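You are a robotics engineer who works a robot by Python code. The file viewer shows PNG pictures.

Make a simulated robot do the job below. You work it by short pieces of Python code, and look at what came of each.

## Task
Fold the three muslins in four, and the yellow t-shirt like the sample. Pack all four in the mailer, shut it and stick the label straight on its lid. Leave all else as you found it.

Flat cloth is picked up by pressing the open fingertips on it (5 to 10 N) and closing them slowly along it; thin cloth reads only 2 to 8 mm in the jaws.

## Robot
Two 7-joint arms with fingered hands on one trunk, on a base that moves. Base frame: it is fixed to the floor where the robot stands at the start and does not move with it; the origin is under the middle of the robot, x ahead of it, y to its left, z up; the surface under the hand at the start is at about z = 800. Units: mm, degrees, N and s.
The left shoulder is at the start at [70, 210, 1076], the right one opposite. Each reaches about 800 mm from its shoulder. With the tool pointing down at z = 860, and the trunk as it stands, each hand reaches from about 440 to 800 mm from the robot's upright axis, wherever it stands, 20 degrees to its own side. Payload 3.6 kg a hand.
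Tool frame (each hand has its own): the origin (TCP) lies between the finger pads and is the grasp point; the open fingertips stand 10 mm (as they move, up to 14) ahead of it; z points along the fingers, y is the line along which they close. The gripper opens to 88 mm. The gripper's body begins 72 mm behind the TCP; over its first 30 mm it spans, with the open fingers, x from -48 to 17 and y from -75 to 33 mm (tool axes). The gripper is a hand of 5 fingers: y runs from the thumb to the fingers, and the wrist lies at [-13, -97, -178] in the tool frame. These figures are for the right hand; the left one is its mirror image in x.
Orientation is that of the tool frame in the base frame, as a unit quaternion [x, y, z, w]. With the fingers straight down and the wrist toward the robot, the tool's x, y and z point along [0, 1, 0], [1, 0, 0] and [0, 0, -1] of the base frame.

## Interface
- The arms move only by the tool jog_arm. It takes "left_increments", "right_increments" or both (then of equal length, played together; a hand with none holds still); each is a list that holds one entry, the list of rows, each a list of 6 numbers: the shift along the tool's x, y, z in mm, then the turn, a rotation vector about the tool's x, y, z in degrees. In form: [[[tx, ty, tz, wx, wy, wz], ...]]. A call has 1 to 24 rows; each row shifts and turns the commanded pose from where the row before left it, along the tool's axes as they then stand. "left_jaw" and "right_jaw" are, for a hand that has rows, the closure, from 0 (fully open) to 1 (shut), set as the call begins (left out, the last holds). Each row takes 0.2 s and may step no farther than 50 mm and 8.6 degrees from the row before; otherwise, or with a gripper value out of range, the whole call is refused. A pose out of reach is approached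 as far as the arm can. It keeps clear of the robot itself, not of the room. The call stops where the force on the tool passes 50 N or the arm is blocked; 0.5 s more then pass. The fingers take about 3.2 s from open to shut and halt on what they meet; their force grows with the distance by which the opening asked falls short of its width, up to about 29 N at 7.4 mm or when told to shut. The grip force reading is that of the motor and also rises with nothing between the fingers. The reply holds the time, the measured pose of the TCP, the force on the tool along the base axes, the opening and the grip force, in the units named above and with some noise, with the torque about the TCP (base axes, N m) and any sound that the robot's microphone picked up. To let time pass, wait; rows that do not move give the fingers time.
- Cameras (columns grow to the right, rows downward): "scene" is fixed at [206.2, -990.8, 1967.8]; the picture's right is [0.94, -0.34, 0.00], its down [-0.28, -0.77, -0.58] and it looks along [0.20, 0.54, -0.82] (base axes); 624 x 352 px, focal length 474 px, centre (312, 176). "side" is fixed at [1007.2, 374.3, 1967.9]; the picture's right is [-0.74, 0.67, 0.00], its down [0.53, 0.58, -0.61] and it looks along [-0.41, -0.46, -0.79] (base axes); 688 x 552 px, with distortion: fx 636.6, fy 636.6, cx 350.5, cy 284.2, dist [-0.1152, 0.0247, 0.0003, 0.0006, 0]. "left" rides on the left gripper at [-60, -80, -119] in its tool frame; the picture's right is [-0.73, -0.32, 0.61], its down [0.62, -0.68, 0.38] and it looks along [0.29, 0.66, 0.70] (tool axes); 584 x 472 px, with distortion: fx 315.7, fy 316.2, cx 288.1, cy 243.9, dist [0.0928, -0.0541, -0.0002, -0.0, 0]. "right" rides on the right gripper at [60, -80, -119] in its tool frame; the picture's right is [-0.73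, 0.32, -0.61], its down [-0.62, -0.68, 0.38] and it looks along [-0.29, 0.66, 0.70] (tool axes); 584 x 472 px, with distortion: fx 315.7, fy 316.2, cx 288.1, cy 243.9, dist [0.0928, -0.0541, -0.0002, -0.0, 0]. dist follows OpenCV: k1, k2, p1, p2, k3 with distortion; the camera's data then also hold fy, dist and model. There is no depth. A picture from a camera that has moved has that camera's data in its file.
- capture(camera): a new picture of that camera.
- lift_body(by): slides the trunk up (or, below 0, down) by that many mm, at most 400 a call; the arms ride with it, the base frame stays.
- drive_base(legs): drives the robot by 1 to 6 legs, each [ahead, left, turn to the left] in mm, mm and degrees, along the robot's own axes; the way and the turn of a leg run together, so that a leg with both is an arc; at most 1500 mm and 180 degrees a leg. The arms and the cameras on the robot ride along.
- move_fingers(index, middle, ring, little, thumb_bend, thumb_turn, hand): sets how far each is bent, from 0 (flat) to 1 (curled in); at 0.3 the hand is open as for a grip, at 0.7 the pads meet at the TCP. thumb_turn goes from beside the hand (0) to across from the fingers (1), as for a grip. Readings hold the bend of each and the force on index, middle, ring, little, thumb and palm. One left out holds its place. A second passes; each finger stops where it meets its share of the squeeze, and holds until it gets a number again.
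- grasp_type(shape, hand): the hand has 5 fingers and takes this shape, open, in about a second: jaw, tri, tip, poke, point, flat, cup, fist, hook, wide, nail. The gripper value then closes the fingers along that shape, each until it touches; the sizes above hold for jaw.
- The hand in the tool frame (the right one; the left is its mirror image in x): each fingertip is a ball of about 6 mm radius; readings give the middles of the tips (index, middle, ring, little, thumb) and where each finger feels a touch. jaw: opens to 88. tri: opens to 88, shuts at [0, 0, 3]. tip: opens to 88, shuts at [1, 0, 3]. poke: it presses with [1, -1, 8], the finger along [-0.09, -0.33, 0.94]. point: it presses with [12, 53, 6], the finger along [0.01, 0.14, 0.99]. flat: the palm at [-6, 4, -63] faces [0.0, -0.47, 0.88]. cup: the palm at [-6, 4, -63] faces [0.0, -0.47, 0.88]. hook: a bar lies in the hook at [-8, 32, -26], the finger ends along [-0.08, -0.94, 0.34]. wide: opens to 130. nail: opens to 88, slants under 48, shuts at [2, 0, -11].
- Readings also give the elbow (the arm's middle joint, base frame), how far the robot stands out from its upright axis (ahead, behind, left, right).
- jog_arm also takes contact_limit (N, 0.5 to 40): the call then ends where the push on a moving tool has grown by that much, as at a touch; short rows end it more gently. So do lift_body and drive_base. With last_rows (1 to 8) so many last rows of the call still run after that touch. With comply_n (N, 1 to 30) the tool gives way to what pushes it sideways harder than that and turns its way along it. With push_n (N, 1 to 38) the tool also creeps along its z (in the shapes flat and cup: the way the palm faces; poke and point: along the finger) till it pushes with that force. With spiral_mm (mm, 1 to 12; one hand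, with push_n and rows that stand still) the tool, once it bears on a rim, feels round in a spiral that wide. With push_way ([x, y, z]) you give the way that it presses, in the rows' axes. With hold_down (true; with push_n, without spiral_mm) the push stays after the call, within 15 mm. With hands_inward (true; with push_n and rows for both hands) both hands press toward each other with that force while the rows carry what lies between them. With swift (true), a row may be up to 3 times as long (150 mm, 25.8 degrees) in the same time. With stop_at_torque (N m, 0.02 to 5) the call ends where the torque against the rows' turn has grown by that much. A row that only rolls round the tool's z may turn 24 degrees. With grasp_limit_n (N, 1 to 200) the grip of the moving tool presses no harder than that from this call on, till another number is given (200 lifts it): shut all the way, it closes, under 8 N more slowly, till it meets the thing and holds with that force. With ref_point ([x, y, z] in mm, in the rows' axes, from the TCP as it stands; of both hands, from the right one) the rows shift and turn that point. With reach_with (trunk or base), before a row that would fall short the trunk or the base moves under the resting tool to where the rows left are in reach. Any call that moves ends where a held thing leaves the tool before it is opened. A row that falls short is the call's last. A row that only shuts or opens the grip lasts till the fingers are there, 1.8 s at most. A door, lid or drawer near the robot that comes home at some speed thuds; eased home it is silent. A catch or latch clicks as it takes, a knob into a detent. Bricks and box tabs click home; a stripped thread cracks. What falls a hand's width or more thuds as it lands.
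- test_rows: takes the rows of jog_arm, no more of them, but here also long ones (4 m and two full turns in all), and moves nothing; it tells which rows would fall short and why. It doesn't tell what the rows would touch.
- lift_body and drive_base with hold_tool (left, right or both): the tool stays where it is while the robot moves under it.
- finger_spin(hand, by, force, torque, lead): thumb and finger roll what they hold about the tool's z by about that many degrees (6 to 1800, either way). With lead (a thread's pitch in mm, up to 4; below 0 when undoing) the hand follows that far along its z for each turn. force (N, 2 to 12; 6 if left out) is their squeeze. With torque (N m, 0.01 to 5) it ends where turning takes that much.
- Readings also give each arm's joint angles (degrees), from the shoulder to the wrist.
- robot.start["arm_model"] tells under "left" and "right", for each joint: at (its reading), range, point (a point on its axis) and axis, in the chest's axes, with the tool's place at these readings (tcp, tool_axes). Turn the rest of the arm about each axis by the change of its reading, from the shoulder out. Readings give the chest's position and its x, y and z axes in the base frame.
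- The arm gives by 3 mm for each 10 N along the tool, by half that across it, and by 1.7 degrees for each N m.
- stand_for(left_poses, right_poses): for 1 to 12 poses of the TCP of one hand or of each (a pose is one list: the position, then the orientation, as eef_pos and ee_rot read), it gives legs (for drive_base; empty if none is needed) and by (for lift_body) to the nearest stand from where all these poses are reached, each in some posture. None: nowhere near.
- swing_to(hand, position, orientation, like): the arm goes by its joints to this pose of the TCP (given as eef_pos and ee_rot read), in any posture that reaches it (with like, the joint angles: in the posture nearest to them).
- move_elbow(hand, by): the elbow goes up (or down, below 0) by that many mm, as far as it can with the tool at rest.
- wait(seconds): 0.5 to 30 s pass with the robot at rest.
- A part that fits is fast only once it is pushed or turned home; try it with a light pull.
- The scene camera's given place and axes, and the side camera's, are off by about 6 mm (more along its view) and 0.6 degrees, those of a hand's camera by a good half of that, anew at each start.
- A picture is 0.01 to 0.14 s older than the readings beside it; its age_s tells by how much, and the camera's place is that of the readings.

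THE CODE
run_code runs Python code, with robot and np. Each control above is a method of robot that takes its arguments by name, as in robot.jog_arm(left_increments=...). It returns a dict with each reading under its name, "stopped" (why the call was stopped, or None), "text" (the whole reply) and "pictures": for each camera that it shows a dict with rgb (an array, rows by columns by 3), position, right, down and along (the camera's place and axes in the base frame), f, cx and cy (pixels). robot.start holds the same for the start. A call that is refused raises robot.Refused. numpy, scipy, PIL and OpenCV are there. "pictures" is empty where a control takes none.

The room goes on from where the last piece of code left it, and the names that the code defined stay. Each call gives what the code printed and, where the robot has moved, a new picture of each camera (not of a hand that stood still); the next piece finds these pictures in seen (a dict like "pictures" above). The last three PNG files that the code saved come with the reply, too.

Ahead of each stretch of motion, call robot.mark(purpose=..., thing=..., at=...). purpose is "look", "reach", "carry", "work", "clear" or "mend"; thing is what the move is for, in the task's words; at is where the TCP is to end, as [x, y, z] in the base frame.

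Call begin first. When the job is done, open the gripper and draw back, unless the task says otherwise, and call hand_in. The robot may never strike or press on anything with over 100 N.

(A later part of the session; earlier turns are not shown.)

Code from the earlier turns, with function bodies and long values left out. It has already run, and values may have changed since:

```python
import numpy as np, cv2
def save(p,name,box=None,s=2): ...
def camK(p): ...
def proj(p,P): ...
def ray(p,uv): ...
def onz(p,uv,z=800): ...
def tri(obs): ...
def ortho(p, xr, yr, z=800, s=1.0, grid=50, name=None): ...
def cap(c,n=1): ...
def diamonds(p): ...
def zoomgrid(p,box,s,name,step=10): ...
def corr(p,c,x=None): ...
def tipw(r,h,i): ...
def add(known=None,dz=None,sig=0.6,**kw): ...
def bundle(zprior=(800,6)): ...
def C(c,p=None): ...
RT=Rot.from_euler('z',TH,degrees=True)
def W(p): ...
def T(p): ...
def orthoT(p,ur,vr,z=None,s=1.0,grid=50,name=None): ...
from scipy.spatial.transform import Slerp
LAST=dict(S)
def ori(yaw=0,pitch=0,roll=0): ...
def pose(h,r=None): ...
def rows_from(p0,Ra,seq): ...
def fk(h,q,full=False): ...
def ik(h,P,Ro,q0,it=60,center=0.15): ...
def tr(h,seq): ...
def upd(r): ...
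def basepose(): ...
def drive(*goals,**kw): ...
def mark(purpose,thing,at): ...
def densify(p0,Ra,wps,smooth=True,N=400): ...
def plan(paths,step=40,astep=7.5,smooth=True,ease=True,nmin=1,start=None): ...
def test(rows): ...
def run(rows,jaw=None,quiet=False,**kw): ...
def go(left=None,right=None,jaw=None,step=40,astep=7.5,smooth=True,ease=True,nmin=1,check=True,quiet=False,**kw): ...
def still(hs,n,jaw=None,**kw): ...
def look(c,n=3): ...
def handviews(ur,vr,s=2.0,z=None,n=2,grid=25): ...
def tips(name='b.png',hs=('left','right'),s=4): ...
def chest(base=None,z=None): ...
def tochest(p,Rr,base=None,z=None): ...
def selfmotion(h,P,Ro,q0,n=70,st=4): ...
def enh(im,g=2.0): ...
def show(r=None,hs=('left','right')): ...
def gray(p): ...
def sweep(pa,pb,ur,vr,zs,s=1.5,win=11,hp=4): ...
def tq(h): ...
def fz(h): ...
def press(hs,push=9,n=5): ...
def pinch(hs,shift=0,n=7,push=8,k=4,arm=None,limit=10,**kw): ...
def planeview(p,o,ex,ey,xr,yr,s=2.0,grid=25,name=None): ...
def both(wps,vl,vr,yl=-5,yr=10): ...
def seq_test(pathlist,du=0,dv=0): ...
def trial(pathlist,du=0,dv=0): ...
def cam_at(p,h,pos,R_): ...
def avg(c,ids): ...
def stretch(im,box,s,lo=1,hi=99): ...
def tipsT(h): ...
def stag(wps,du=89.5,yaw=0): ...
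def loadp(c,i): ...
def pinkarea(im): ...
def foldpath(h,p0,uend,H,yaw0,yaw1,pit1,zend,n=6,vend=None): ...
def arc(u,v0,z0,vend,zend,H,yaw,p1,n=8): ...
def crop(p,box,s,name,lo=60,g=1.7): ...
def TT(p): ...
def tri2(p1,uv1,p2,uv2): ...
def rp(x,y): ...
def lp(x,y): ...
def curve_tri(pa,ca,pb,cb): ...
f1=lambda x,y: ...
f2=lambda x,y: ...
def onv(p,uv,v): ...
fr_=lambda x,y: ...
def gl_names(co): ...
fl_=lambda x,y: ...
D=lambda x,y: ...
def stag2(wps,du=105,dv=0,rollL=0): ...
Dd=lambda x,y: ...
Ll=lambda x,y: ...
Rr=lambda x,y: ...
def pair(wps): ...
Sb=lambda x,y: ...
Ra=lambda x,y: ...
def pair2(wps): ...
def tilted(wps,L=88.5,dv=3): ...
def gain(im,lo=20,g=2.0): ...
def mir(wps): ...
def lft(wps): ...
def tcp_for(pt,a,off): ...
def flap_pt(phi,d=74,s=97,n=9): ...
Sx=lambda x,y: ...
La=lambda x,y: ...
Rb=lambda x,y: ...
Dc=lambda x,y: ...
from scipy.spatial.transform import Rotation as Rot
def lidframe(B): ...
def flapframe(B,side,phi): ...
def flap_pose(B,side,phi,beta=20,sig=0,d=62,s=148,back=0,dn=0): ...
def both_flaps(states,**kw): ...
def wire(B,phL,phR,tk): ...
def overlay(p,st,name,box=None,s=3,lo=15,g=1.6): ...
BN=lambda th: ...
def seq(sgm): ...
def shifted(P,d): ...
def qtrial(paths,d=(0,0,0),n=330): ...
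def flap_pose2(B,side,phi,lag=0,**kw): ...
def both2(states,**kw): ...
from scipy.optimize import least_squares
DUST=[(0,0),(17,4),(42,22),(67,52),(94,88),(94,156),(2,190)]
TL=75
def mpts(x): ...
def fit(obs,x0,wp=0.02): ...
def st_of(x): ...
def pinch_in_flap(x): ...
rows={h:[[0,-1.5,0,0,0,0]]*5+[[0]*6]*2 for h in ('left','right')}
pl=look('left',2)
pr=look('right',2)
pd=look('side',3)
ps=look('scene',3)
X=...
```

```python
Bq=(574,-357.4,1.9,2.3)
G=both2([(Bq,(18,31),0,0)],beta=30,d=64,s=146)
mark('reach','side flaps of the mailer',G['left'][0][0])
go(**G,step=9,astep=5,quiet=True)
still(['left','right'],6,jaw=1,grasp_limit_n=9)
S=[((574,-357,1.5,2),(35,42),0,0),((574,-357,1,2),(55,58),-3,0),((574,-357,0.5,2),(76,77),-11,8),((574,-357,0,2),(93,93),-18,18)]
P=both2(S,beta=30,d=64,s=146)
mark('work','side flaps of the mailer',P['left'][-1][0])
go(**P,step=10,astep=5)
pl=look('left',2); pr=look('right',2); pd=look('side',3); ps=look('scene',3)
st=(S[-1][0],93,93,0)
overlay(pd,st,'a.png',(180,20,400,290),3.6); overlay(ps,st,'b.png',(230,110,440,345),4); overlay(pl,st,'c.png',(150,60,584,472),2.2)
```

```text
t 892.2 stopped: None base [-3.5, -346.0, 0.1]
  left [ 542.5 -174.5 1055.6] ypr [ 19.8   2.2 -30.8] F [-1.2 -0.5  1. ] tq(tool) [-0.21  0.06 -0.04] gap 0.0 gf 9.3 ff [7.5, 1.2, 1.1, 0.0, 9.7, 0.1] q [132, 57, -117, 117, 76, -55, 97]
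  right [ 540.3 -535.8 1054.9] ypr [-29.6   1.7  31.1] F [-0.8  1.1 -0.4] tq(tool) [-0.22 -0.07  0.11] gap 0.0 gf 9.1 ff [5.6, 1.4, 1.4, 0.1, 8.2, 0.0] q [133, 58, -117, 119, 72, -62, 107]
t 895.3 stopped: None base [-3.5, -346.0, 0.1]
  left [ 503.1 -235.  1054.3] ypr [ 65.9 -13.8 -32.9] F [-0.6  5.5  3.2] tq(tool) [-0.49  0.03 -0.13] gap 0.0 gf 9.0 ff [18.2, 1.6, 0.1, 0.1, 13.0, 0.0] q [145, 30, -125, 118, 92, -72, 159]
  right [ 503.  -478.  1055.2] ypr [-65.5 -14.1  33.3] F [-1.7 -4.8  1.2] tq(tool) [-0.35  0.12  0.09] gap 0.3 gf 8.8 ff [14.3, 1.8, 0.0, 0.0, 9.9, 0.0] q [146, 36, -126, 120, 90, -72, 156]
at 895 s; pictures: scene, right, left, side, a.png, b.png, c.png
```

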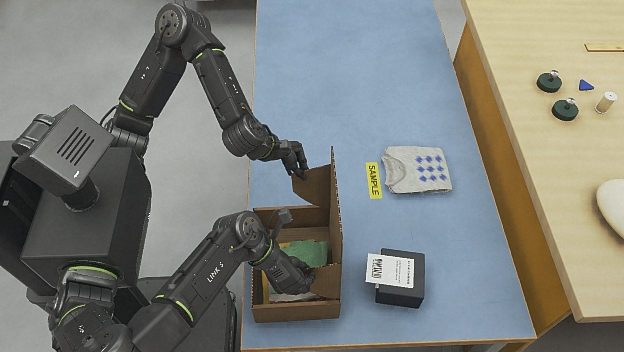

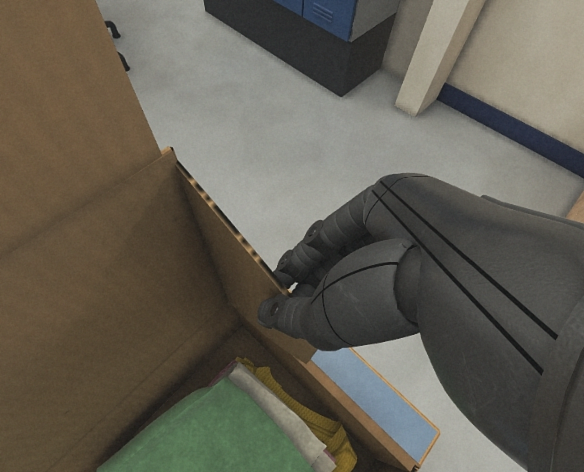

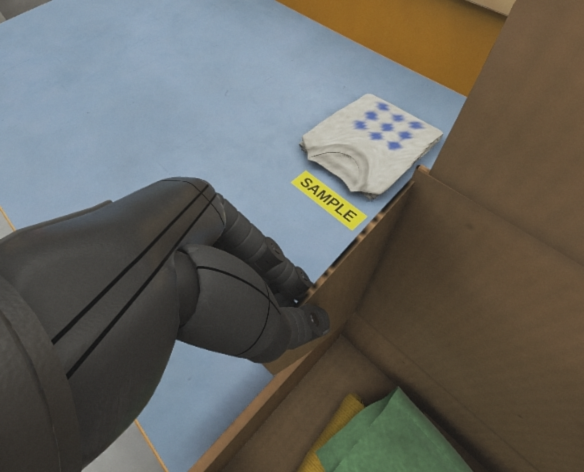

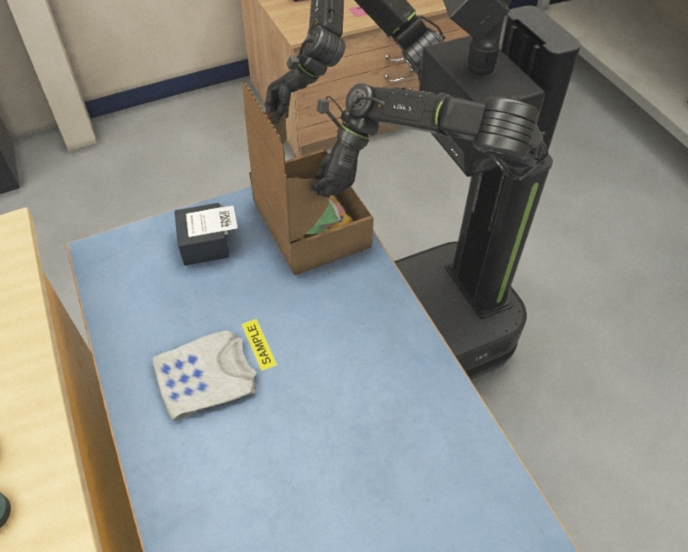

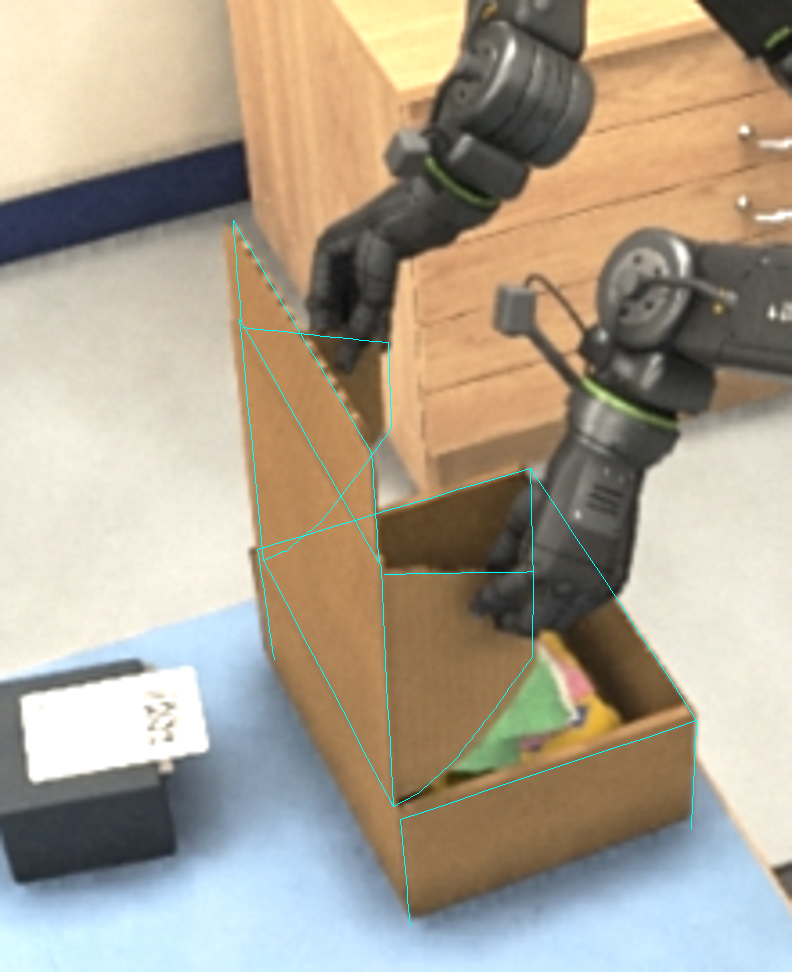

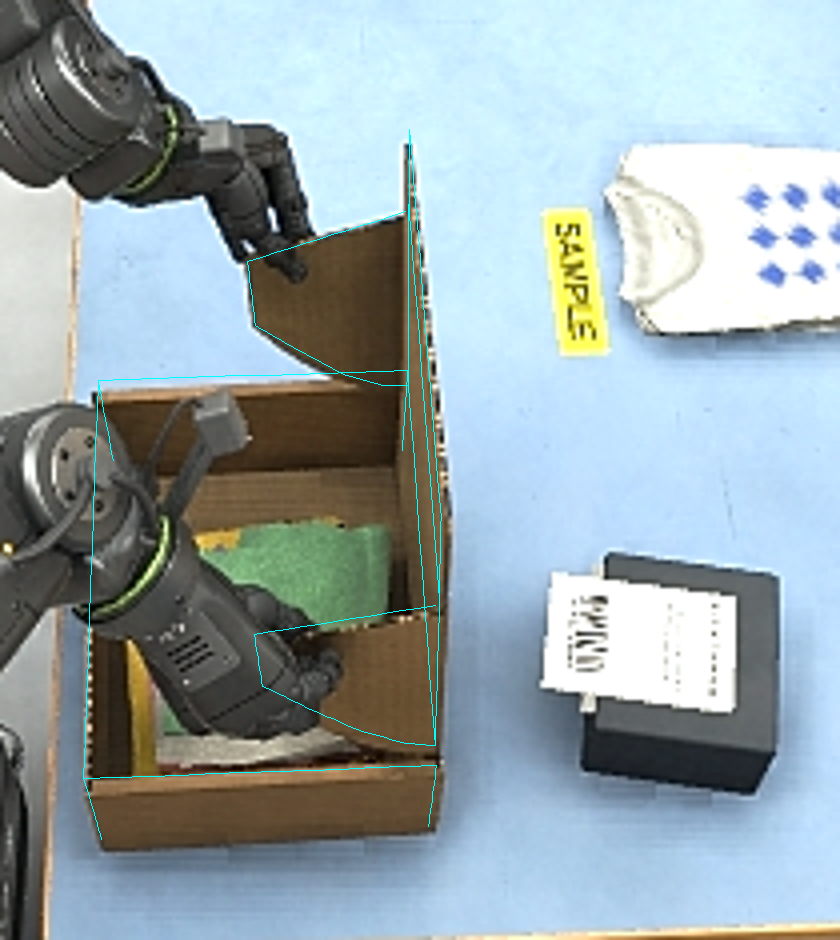

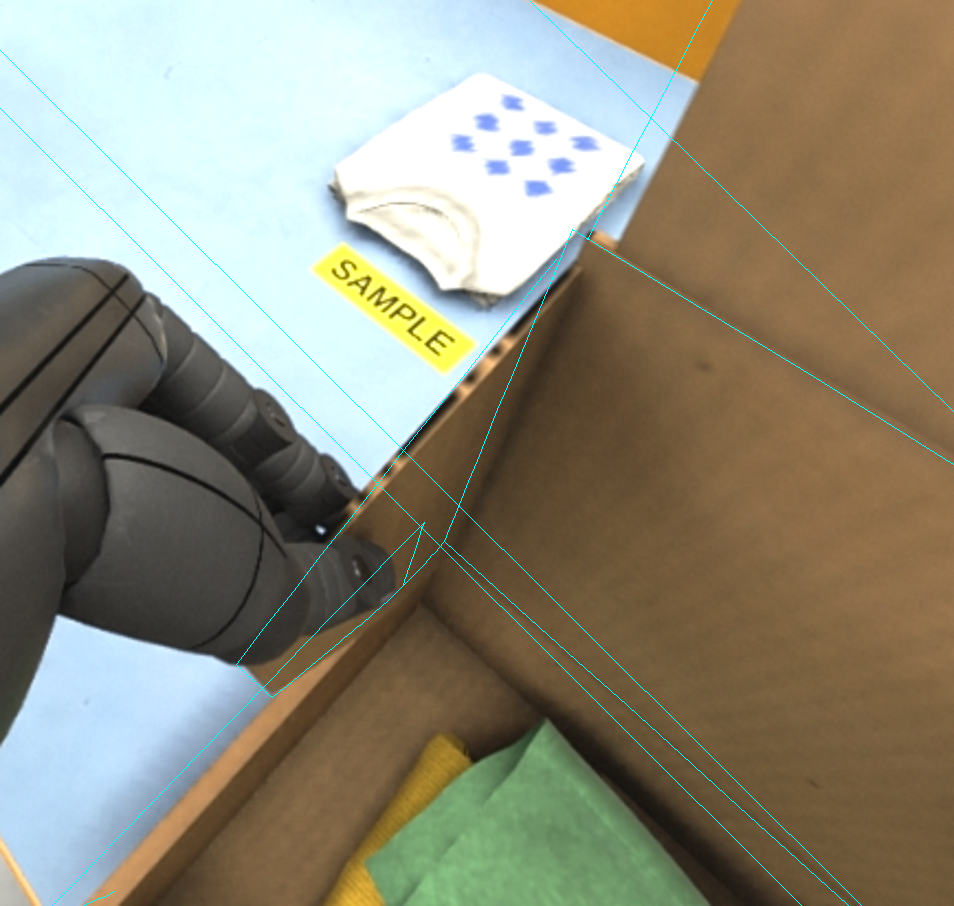

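```python
LL=196.5
def tuckframe(B,psi):
    o,ex,es,en=lidframe(B); k=np.radians(psi)
    return o+LL*es,ex,np.cos(k)*es-np.sin(k)*en,np.cos(k)*en+np.sin(k)*es   # crease, ex, along, outer normal
def tuck_pose(B,psi,pitch,t=57,x=0,back=0,roll=0):
    c,ex,et,nt=tuckframe(B,psi); r=ori(B[2],pitch,roll)
    return (c+t*et+x*ex-(3+back)*r.apply([0,0,1]),r)
Bb=lambda th:(574,-359.5,1.0,th)
TK=[(2,0,10),(3,25,28),(4,50,44),(5,75,57),(6,97,68)]
def push_pose(B,side,phi,a=(-10,0,-65),d=60,s=150,half=27.5):
    f,ed,es,m=flapframe(B,side,phi); r=ori(side*a[0]+B[2],a[1],side*a[2])
    return (f+d*ed+s*es+7.5*m-r.apply([-5.5*side,half,2.2]),r)
def pushes(states,**kw): return {h:[push_pose(Bb(th),sd,ph,**kw) for th,ph in states] for h,sd in (('left',1),('right',-1))}
def corner_pose(B,psi,sl=48,t=48,x=0):
    c,ex,et,nt=tuckframe(B,psi); o,_,es,en=lidframe(B)
    f=c-sl*es+7.5*en+x*ex; th=c+t*et+7.5*nt+x*ex; y=(f-th); span=np.linalg.norm(y); y/=span
    z=np.cross(ex,y); r=Rot.from_matrix(np.c_[ex,y,z])
    return ((f+th)/2-2.5*z,r),span,np.degrees(np.arcsin(y[2]))
for th,ps_ in [(45,72),(55,85),(62,100),(69,104),(74,100)]:
    q=corner_pose(Bb(th),ps_); print(th,ps_,q[0][0].round(),round(q[1]),round(q[2]))
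wait_l=push_pose(Bb(2),1,50)
for du in (0,70,120):
    d=(du,0,0)
    print(du,'tuck:',qtrial([{'left':[wait_l]*5,'right':[tuck_pose(Bb(th),k,p,x=-15) for th,k,p in TK]}],d,200))
    print(du,'push:',qtrial([pushes([(2,66),(2,92),(20,92),(40,92),(55,92)])],d,200))
    print(du,'corner:',qtrial([{'left':[push_pose(Bb(55),1,60)]*4,'right':[corner_pose(Bb(th),k,x=-10)[0] for th,k in [(45,72),(55,85),(69,104),(88,92)]]}],d,200))
```

```text
45 72 [ 432. -362. 1028.] 86 -9
55 85 [ 416. -362.  997.] 81 8
62 100 [ 412. -362.  973.] 73 22
69 104 [ 406. -362.  952.] 71 31
74 100 [ 402. -363.  938.] 73 34
0 tuck: right hand would fall short: row 5 (row 5: joint 3, 6, 7 at its end (1 is at the shoulder); short by 9.0 mm and 4.0 degrees; another posture of the arm reaches the last pose; with reach_with the robot
0 push: every row is in reach
0 corner: right hand would fall short: row 3, 4 (row 3: joint 4 at its end (1 is at the shoulder); short by 10.0 mm and 5.0 degrees; another posture of the arm reaches the last pose; with reach_with the robot l
70 tuck: right hand would fall short: row 5 (row 5: joint 3, 6 at its end (1 is at the shoulder); short by 9.0 mm and 4.0 degrees; another posture of the arm reaches the last pose; with reach_with the robot lo
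70 push: every row is in reach
70 corner: right hand would fall short: row 4 (row 4: joint 3, 6, 7 at its end (1 is at the shoulder); short by 20.0 mm and 5.0 degrees; another posture of the arm reaches the last pose; with reach_with the robo
120 tuck: every row is in reach
120 push: every row is in reach
120 corner: right hand would fall short: row 4 (row 4: joint 3, 6 at its end (1 is at the shoulder); short by 16.0 mm and 4.0 degrees; another posture of the arm reaches the last pose; with reach_with the robot l
at 895 s; pictures: scene, side
```

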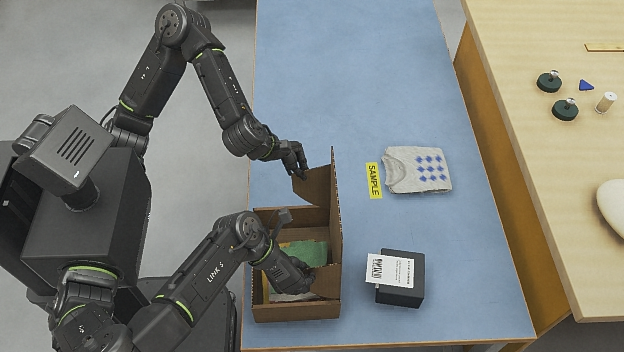

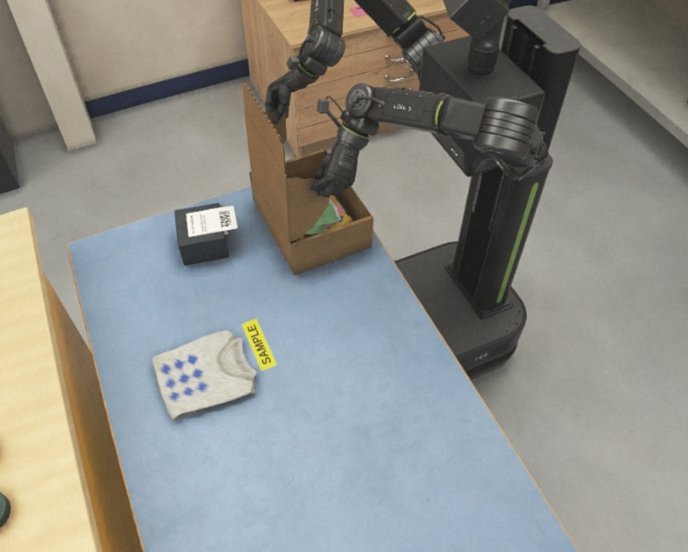

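```python
show()
for c in ('scene','side'):
    p=look(c,2); globals()['P_'+c]=p
crop(P_side,(180,20,400,290),3.6,'a.png')
crop(P_scene,(230,110,440,345),4,'b.png')
```

```text
t 895.3 stopped: None base [-3.5, -346.0, 0.1]
  left [ 503.1 -235.  1054.3] ypr [ 65.9 -13.8 -32.9] F [-0.6  5.5  3.2] tq(tool) [-0.49  0.03 -0.13] gap 0.0 gf 9.0 ff [18.2, 1.6, 0.1, 0.1, 13.0, 0.0] q [145, 30, -125, 118, 92, -72, 159]
  right [ 503.  -478.  1055.2] ypr [-65.5 -14.1  33.3] F [-1.7 -4.8  1.2] tq(tool) [-0.35  0.12  0.09] gap 0.3 gf 8.8 ff [14.3, 1.8, 0.0, 0.0, 9.9, 0.0] q [146, 36, -126, 120, 90, -72, 156]
at 895 s; pictures: a.png, b.png
```

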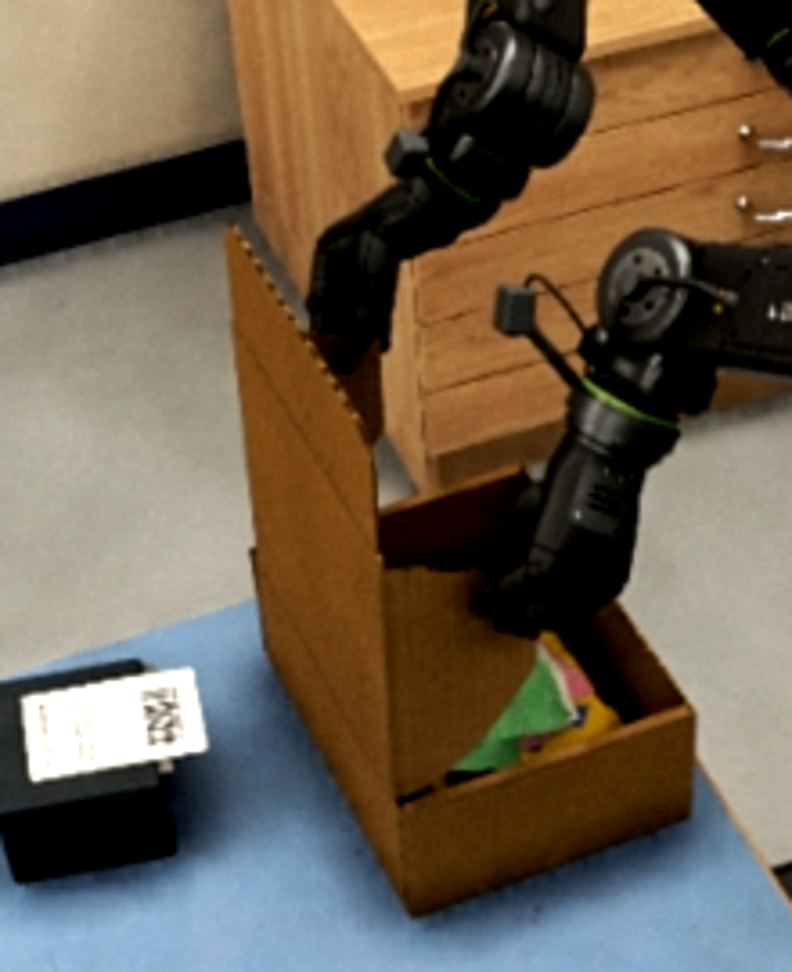

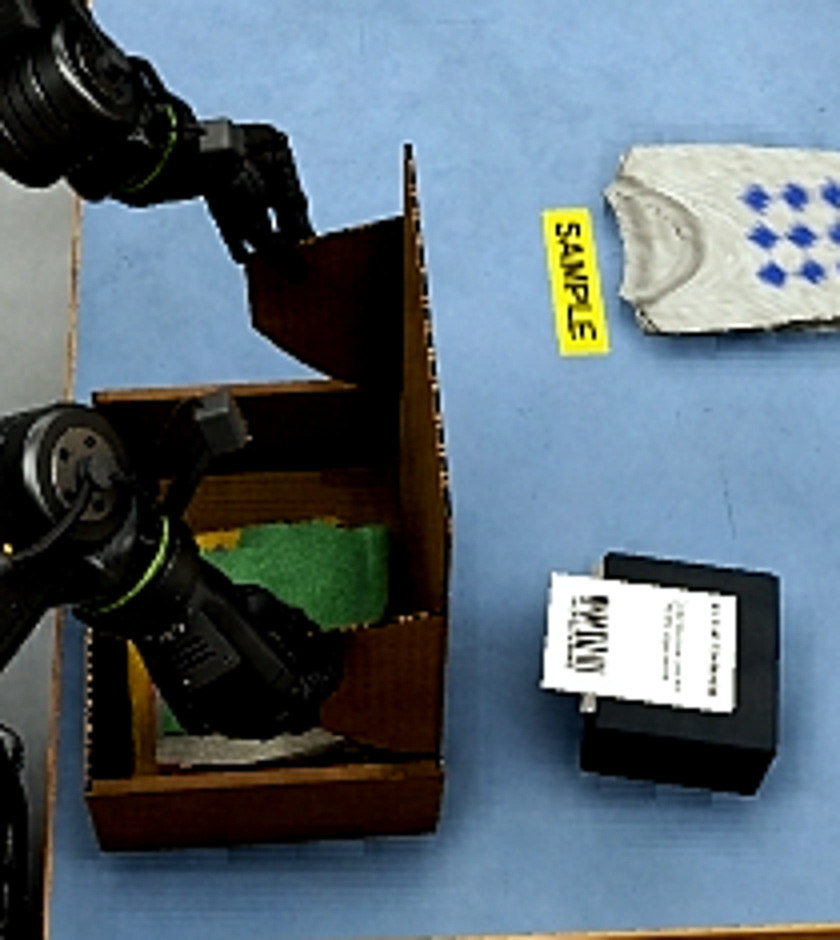

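```python
overlay(P_side,(Bb(2),91,91,0),'a.png',(180,20,400,290),3.6)
overlay(P_scene,(Bb(2),91,91,0),'b.png',(230,110,440,345),4)
```

```text
at 895 s; pictures: a.png, b.png
```

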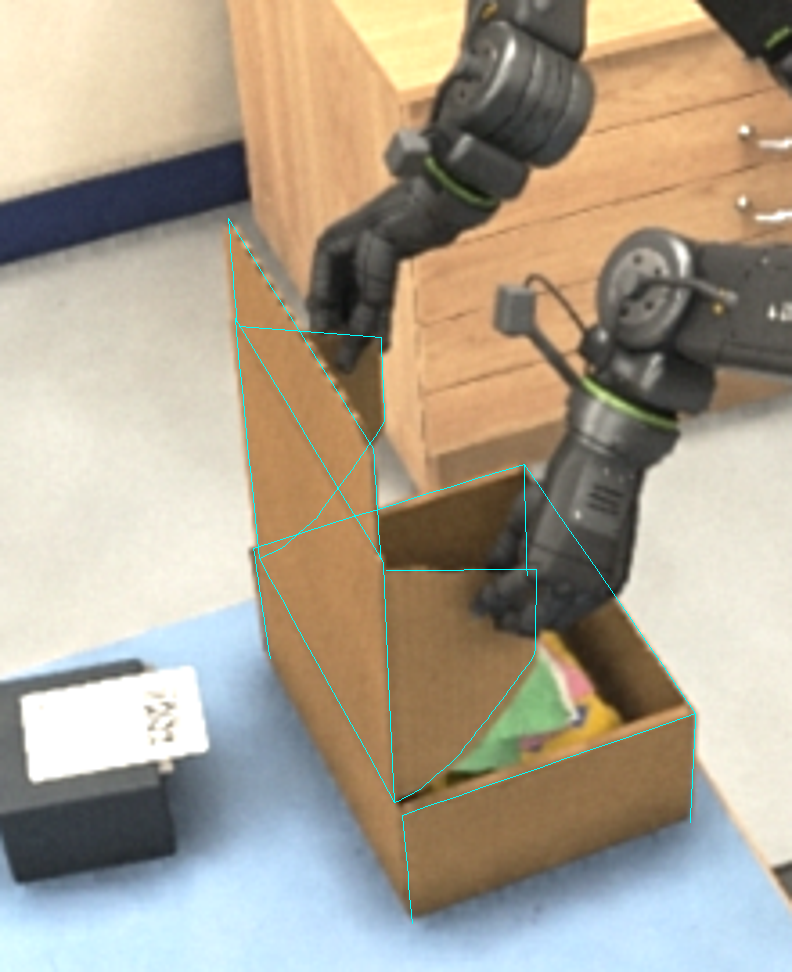

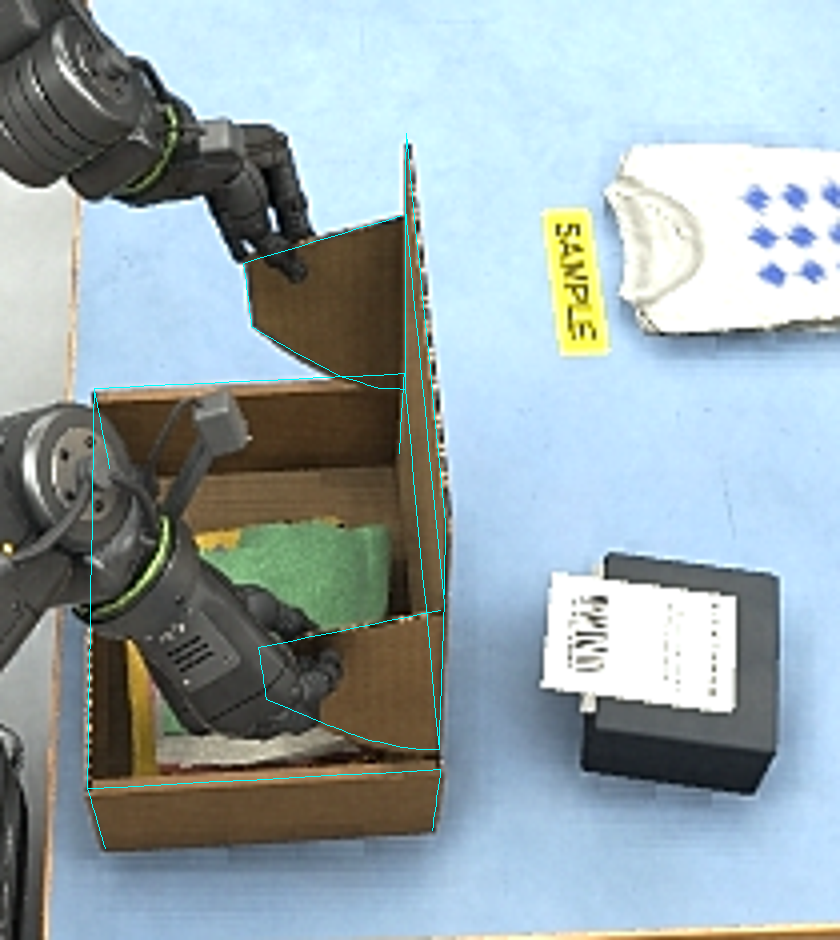

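```python
print(DUST)
B=Bb(2)
def about(pr,o,ax,deg):
    Q=Rot.from_rotvec(np.radians(deg)*np.array(ax)); return (o+Q.apply(np.array(pr[0])-o),Q*pr[1])
P1={}
for h,sd in (('left',1),('right',-1)):
    f,ed,es,m=flapframe(B,sd,91)
    P1[h]=[about(pose(h),f,es,-sd*a) for a in (12,24)]
    f2,ed2,_,m2=flapframe(B,sd,67); c=P1[h][-1][0]+3*P1[h][-1][1].apply([0,0,1])
    print(h,P1[h][-1][0].round(1),[(c-f2)@ed2,(c-f2)@es,(c-f2)@m2])
P2={h:[(P1[h][-1][0]-55*P1[h][-1][1].apply([0,0,1])*0.5+np.array([0,0,30.]),P1[h][-1][1])] for h in P1}
print(P2['left'][0][0],P2['right'][0][0])
print(qtrial([P1,P2]))
```

```text
[(0, 0), (17, 4), (42, 22), (67, 52), (94, 88), (94, 156), (2, 190)]
left [ 510.  -209.5 1054.6] [np.float64(62.33397486933049), np.float64(146.1217731407183), np.float64(4.27080553226928)]
right [ 507.8 -505.8 1055.3] [np.float64(66.72367069763055), np.float64(147.18379152436341), np.float64(-4.08997377765645)]
[ 504.019786   -194.97997437 1107.15858042] [ 501.84285774 -520.51971366 1107.82824887]
every row is in reach
at 895 s; pictures: scene, side
```

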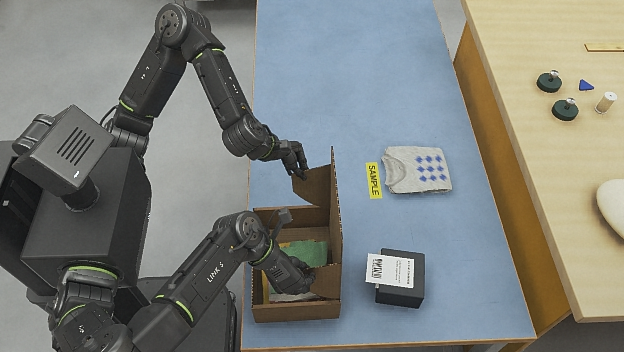

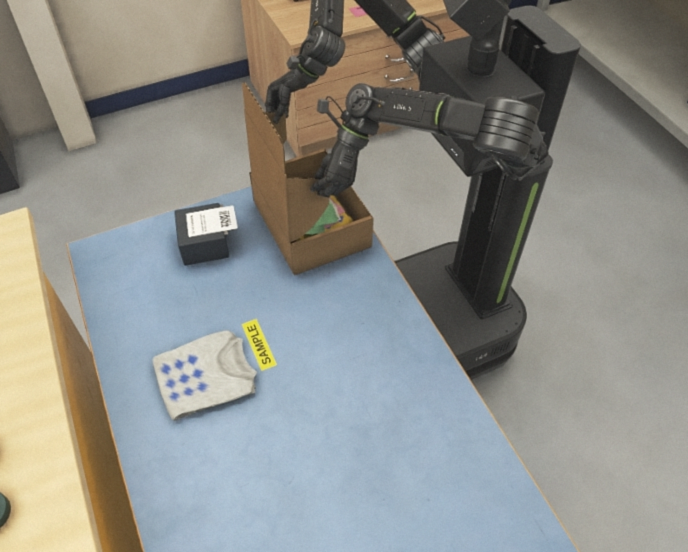

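```python
mark('work','mailer dust flaps',P1['right'][-1][0])
r=go(**P1,step=10,astep=5)
```

```text
t 897.4 stopped: None base [-3.5, -346.0, 0.1]
  left [ 510.1 -210.3 1054.8] ypr [ 42.  -13.2 -32.9] F [-2.1  5.3  3.6] tq(tool) [-0.54 -0.07 -0.07] gap 0.0 gf 9.0 ff [17.2, 1.5, 0.1, 0.0, 13.1, 0.0] q [143, 45, -125, 119, 88, -62, 129]
  right [ 507.8 -504.9 1055.1] ypr [-41.8 -13.5  33. ] F [-0.9 -3.4  0.3] tq(tool) [-0.46  0.07  0.16] gap 2.8 gf 9.4 ff [14.1, 1.0, 0.1, 0.0, 10.1, 0.1] q [142, 51, -124, 120, 88, -64, 124]
at 897 s; pictures: scene, right, left, side
```

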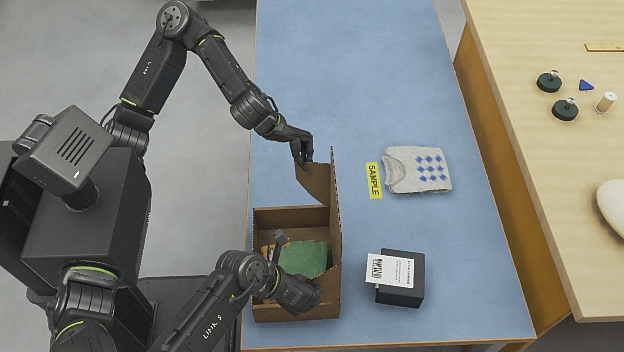

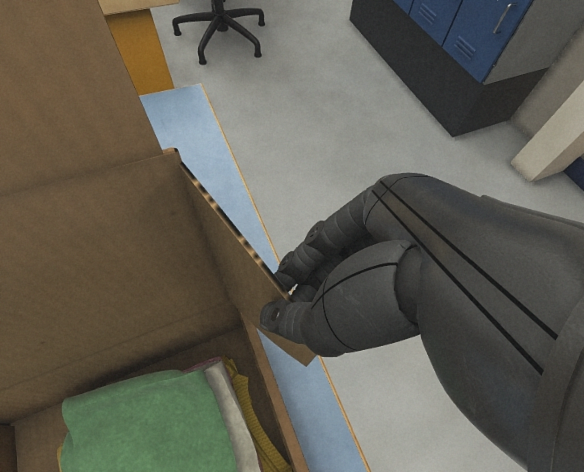

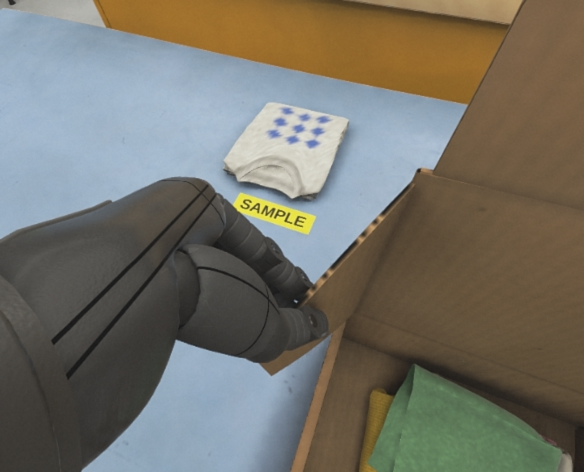

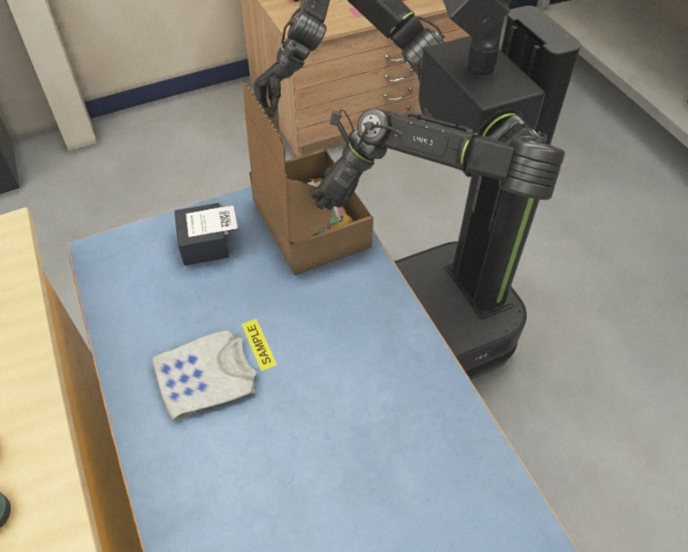

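```python
P2={}
for h,sd in (('left',1),('right',-1)):
    f,ed,es,m=flapframe(B,sd,67); p,r_=pose(h)
    P2[h]=[(p+40*es+25*ed,r_)]
mark('clear','mailer dust flaps',P2['right'][-1][0])
r=still(['left','right'],3,jaw=0.5,quiet=True)
r=go(**P2,step=20)
P_side=look('side',2);P_scene=look('scene',2)
overlay(P_side,(Bb(2),67,67,0),'a.png',(180,20,400,290),3.6)
overlay(P_scene,(Bb(2),67,67,0),'b.png',(230,110,440,345),4)
```

```text
t 901.1 stopped: None base [-3.5, -346.0, 0.1]
  left [ 486.  -201.5 1094. ] ypr [ 42.1 -13.5 -32.7] F [-2.3 -0.4  1. ] tq(tool) [-0.25 -0.05  0.02] gap 44.4 gf 0.1 ff [0.0, 0.0, 0.0, 0.0, 0.0, 0.0] q [148, 48, -123, 120, 95, -67, 125]
  right [ 483.5 -514.7 1093.8] ypr [-41.7 -13.8  33.2] F [-0.9  1.  -0.9] tq(tool) [-0.2   0.11  0.03] gap 43.8 gf 0.0 ff [0.0, 0.0, 0.0, 0.1, 0.0, 0.1] q [147, 55, -120, 121, 93, -70, 120]
at 901 s; pictures: scene, right, left, side, a.png, b.png
```

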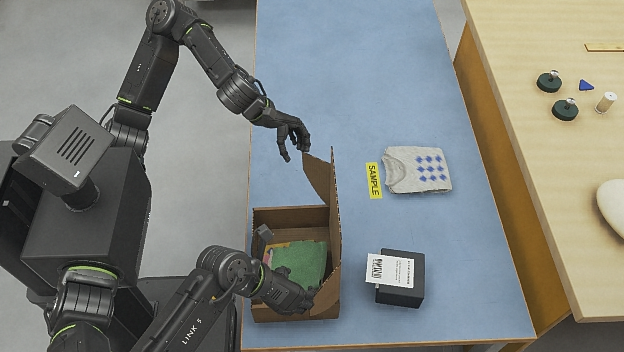

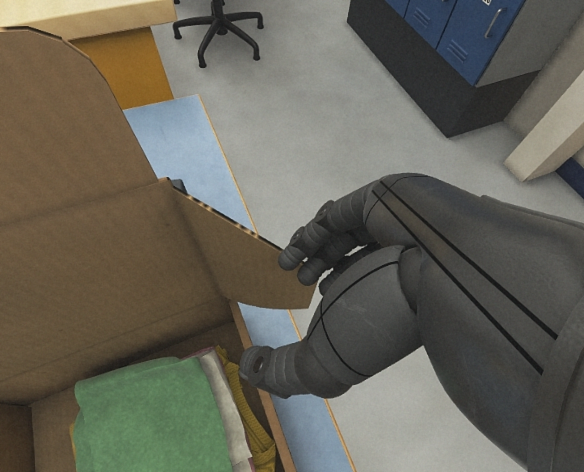

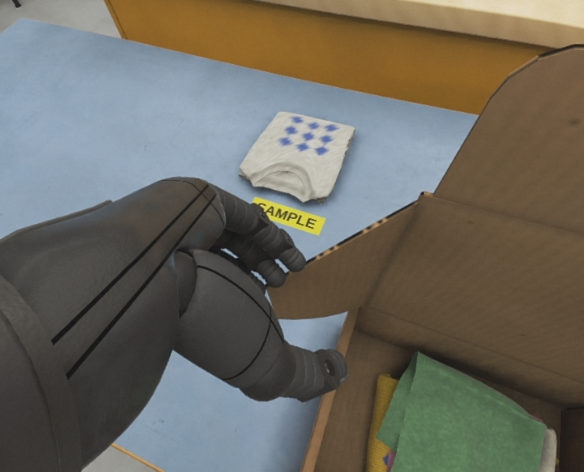

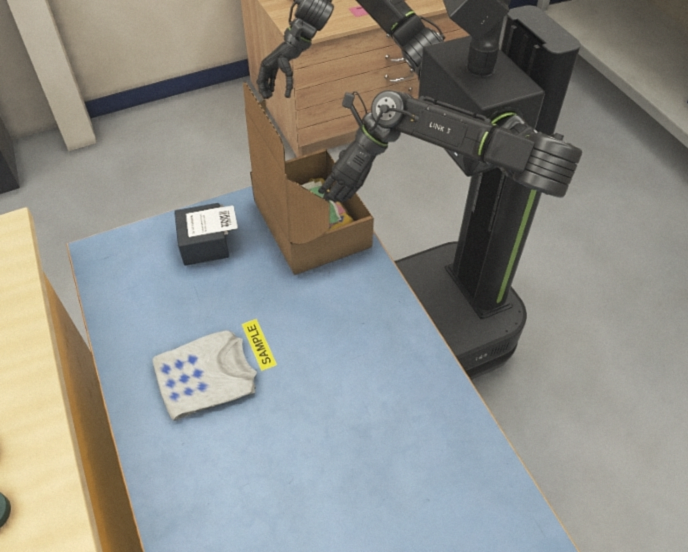

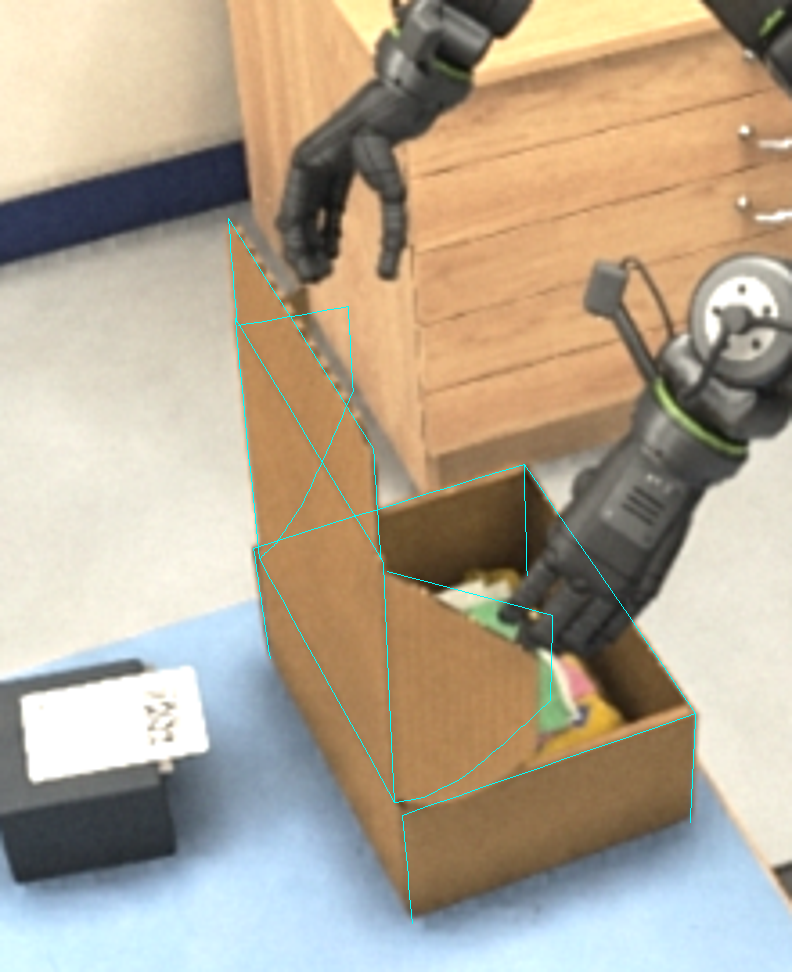

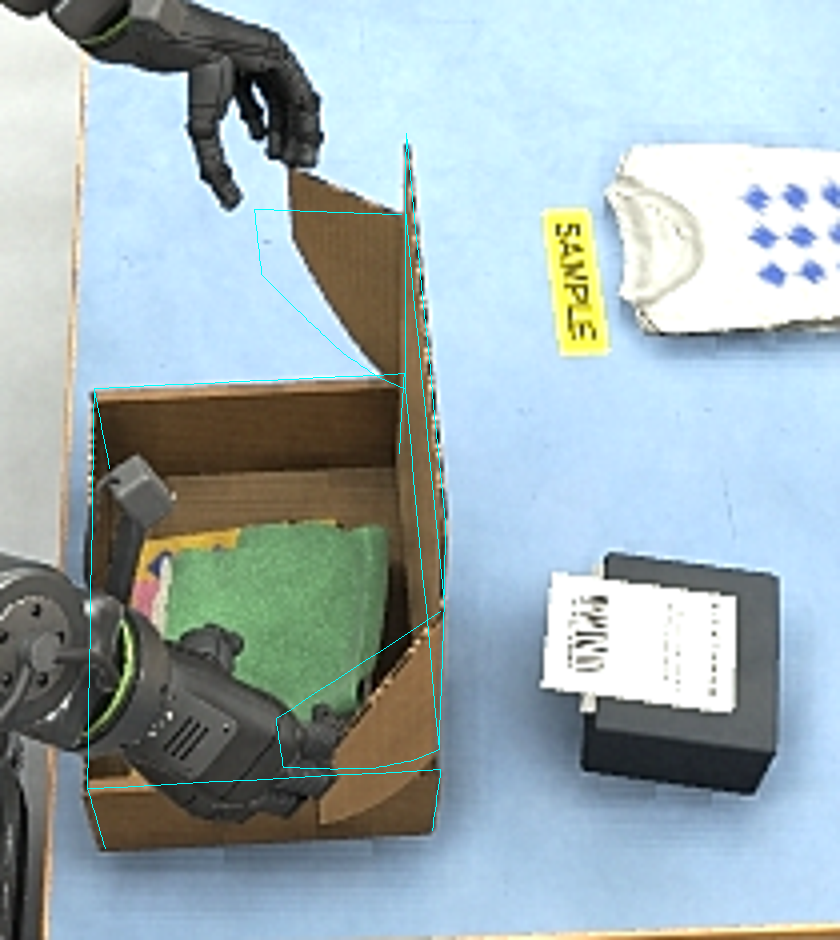

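```python
overlay(P_side,(Bb(2),42,42,0),'a.png',(180,20,400,290),3.6)
overlay(P_scene,(Bb(2),42,42,0),'b.png',(230,110,440,345),4)
print(robot.start['text'][:1500])
```

```text
t: 0.0
left_eef_pos: [535.6, -45.7, 1098.4]
left_ee_rot: [0.708, 0.707, 0.0, 0.0]
left_ft_force: [0.0, 0.0, 0.0]
left_torque: [0.0, 0.0, 0.0]
left_finger_gap: 87.8
left_finger_force: 0.0
left_shape: jaw
left_bend: [0.3, 0.3, 0.3, 0.3, 0.3, 0.97]
left_finger forces: [0.1, 0.0, 0.0, 0.1, 0.0, 0.1]
left_fingertips: [[-4.5, 48.9, 2.0], [8.8, 50.4, 3.1], [22.6, 49.9, 0.0], [35.5, 47.5, -15.6], [-0.4, -49.9, 0.8]]
left_joint angles: [136.5, 7.2, -113.7, 84.2, 102.4, -68.8, 72.7]
left_elbow: [290.0, 222.0, 1291.0]
right_eef_pos: [360.2, -356.7, 1025.9]
right_ee_rot: [0.707, 0.707, 0.0, 0.0]
right_ft_force: [0.0, 0.0, 0.0]
right_torque: [0.0, 0.0, 0.0]
right_finger_gap: 87.8
right_finger_force: 0.0
right_shape: jaw
right_bend: [0.3, 0.3, 0.3, 0.3, 0.3, 0.97]
right_finger forces: [0.0, 0.0, 0.0, 0.1, 0.0, 0.1]
right_fingertips: [[5.3, 48.6, 2.7], [-8.6, 50.0, 3.2], [-23.3, 49.8, -0.1], [-36.0, 47.2, -16.0], [-0.4, -49.6, 1.6]]
right_joint angles: [33.7, 131.8, -24.3, 135.8, 107.4, -43.3, 30.1]
right_elbow: [-16.0, -447.0, 1253.1]
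trunk travel left (down, up): [-612.0, 328.0]
robot x, y, heading: [0.0, 0.1, -0.2]
stands out: [600.0, 270.0, 290.0, 520.0]
chest position: [2.0, -1.5, 1075.7]
chest axes: [[1.0, 0.0, -0.0018], [0.0, 1.0, 0.0014], [0.0018, -0.0014, 1.0]]
at 901 s; pictures: a.png, b.png
```

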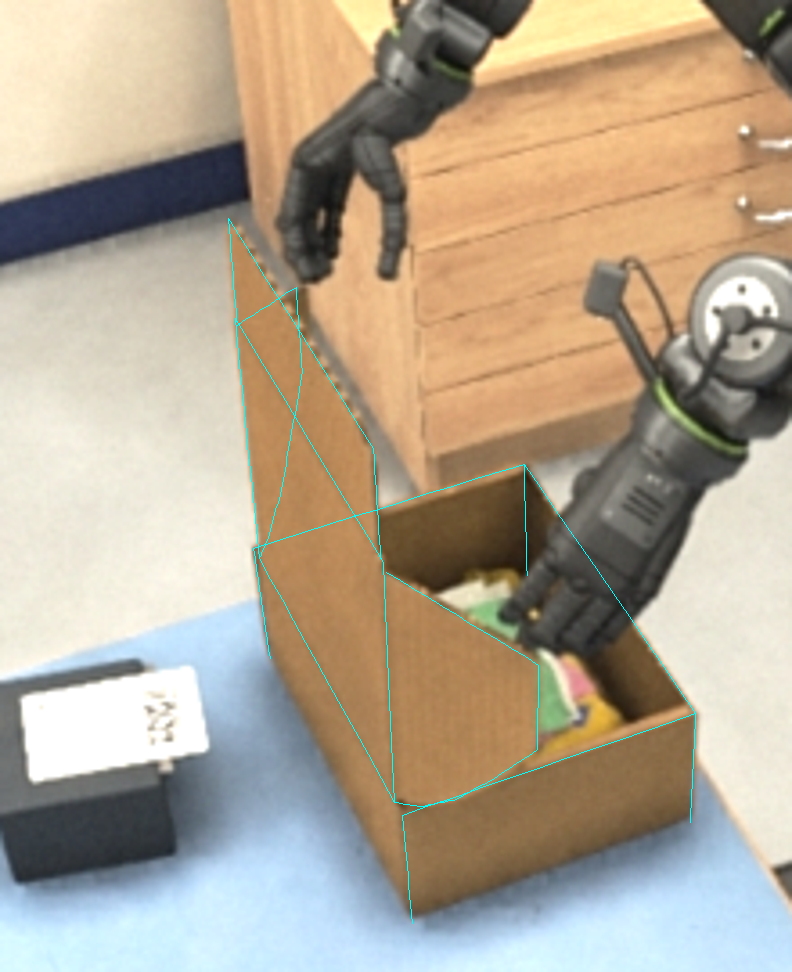

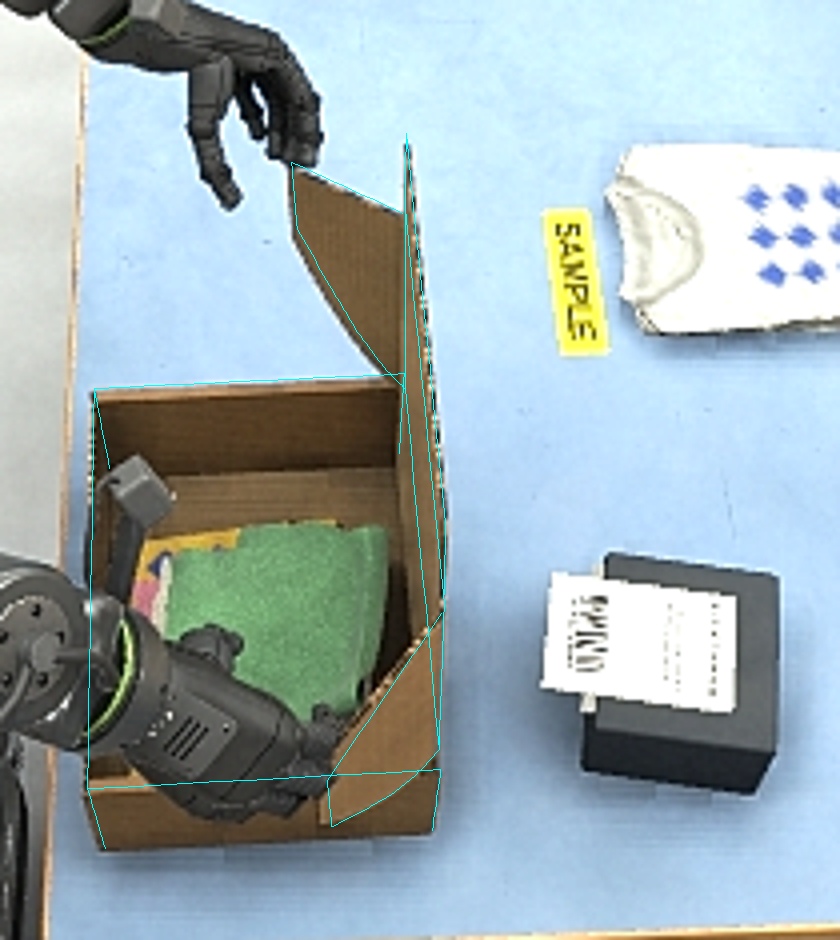

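```python
for px in [(600,75),(640,125),(680,165),(575,30)]:
    print(px,TT(onz(P_side,px,0)).round(0),TT(onz(P_side,px,150)).round(0))
for px in [(330,178),(450,135)]: print('dresser',TT(onz(P_side,px,0)).round(0))
print(LAST['stands out'] if 'stands out' in LAST else '', LAST.get('chest position'))
Bn=lambda th:(574,-358,1.0,th)
tk=[tuck_pose(Bn(th),ps,pi) for th,ps,pi in TK]
for p,r_ in tk: print(p.round(1))
pre=tuck_pose(Bn(2),0,10,back=50)
print(pre[0])
pl=push_pose(Bn(2),1,44); print(pl[0], push_pose(Bn(2),1,92)[0], push_pose(Bn(55),1,92)[0])
print(pl[1].as_matrix().round(2))
st={h:(pose(h)[0]-[120,0,0],pose(h)[1]) for h in ('left','right')}
wl=(pl[0]+[8,38,10],pl[1])
A={'left':[((st['left'][0]+wl[0])/2+[-10,45,0],Slerp([0,1],Rot.concatenate([st['left'][1],wl[1]]))(0.5)),wl],'right':[(np.array([450,-420,1200.]),ori(-15,0,12)),pre]}
Bp={'left':[wl]*len(tk),'right':tk}
back={'left':[wl]*2,'right':[tk[3],tk[2]]}
print(qtrial([A,Bp,back],d=(120,0,0)))
```

```text
(600, 75) [[-1647. -1457.     0.]] [[-1457. -1296.   150.]]
(640, 125) [[-1557. -1027.     0.]] [[-1374.  -899.   150.]]
(680, 165) [[-1536.  -713.     0.]] [[-1355.  -608.   150.]]
(575, 30) [[-1811. -1888.    -0.]] [[-1608. -1694.   150.]]
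dresser [[   31. -1291.     0.]]
dresser [[ -617. -1334.    -0.]]
[520.0, 270.0, 500.0, 520.0] [-102.6, -327.6, 1077.1]
[ 564.6 -358.2 1164.3]
[ 535.6 -358.7 1157.2]
[ 512.1 -359.1 1139.7]
[ 498.2 -359.3 1115.3]
[ 495.2 -359.4 1091.7]
[ 555.95237333 -358.3150225  1213.54038556]
[ 503.06286072 -180.56267531 1052.58738223] [ 479.89025681 -223.94256437 1051.75186238] [ 387.91114074 -225.54806582  940.6479405 ]
[[ 0.07  0.99 -0.14]
 [ 0.42 -0.16 -0.9 ]
 [-0.91  0.   -0.42]]
every row is in reach
at 901 s; pictures: scene, side
```

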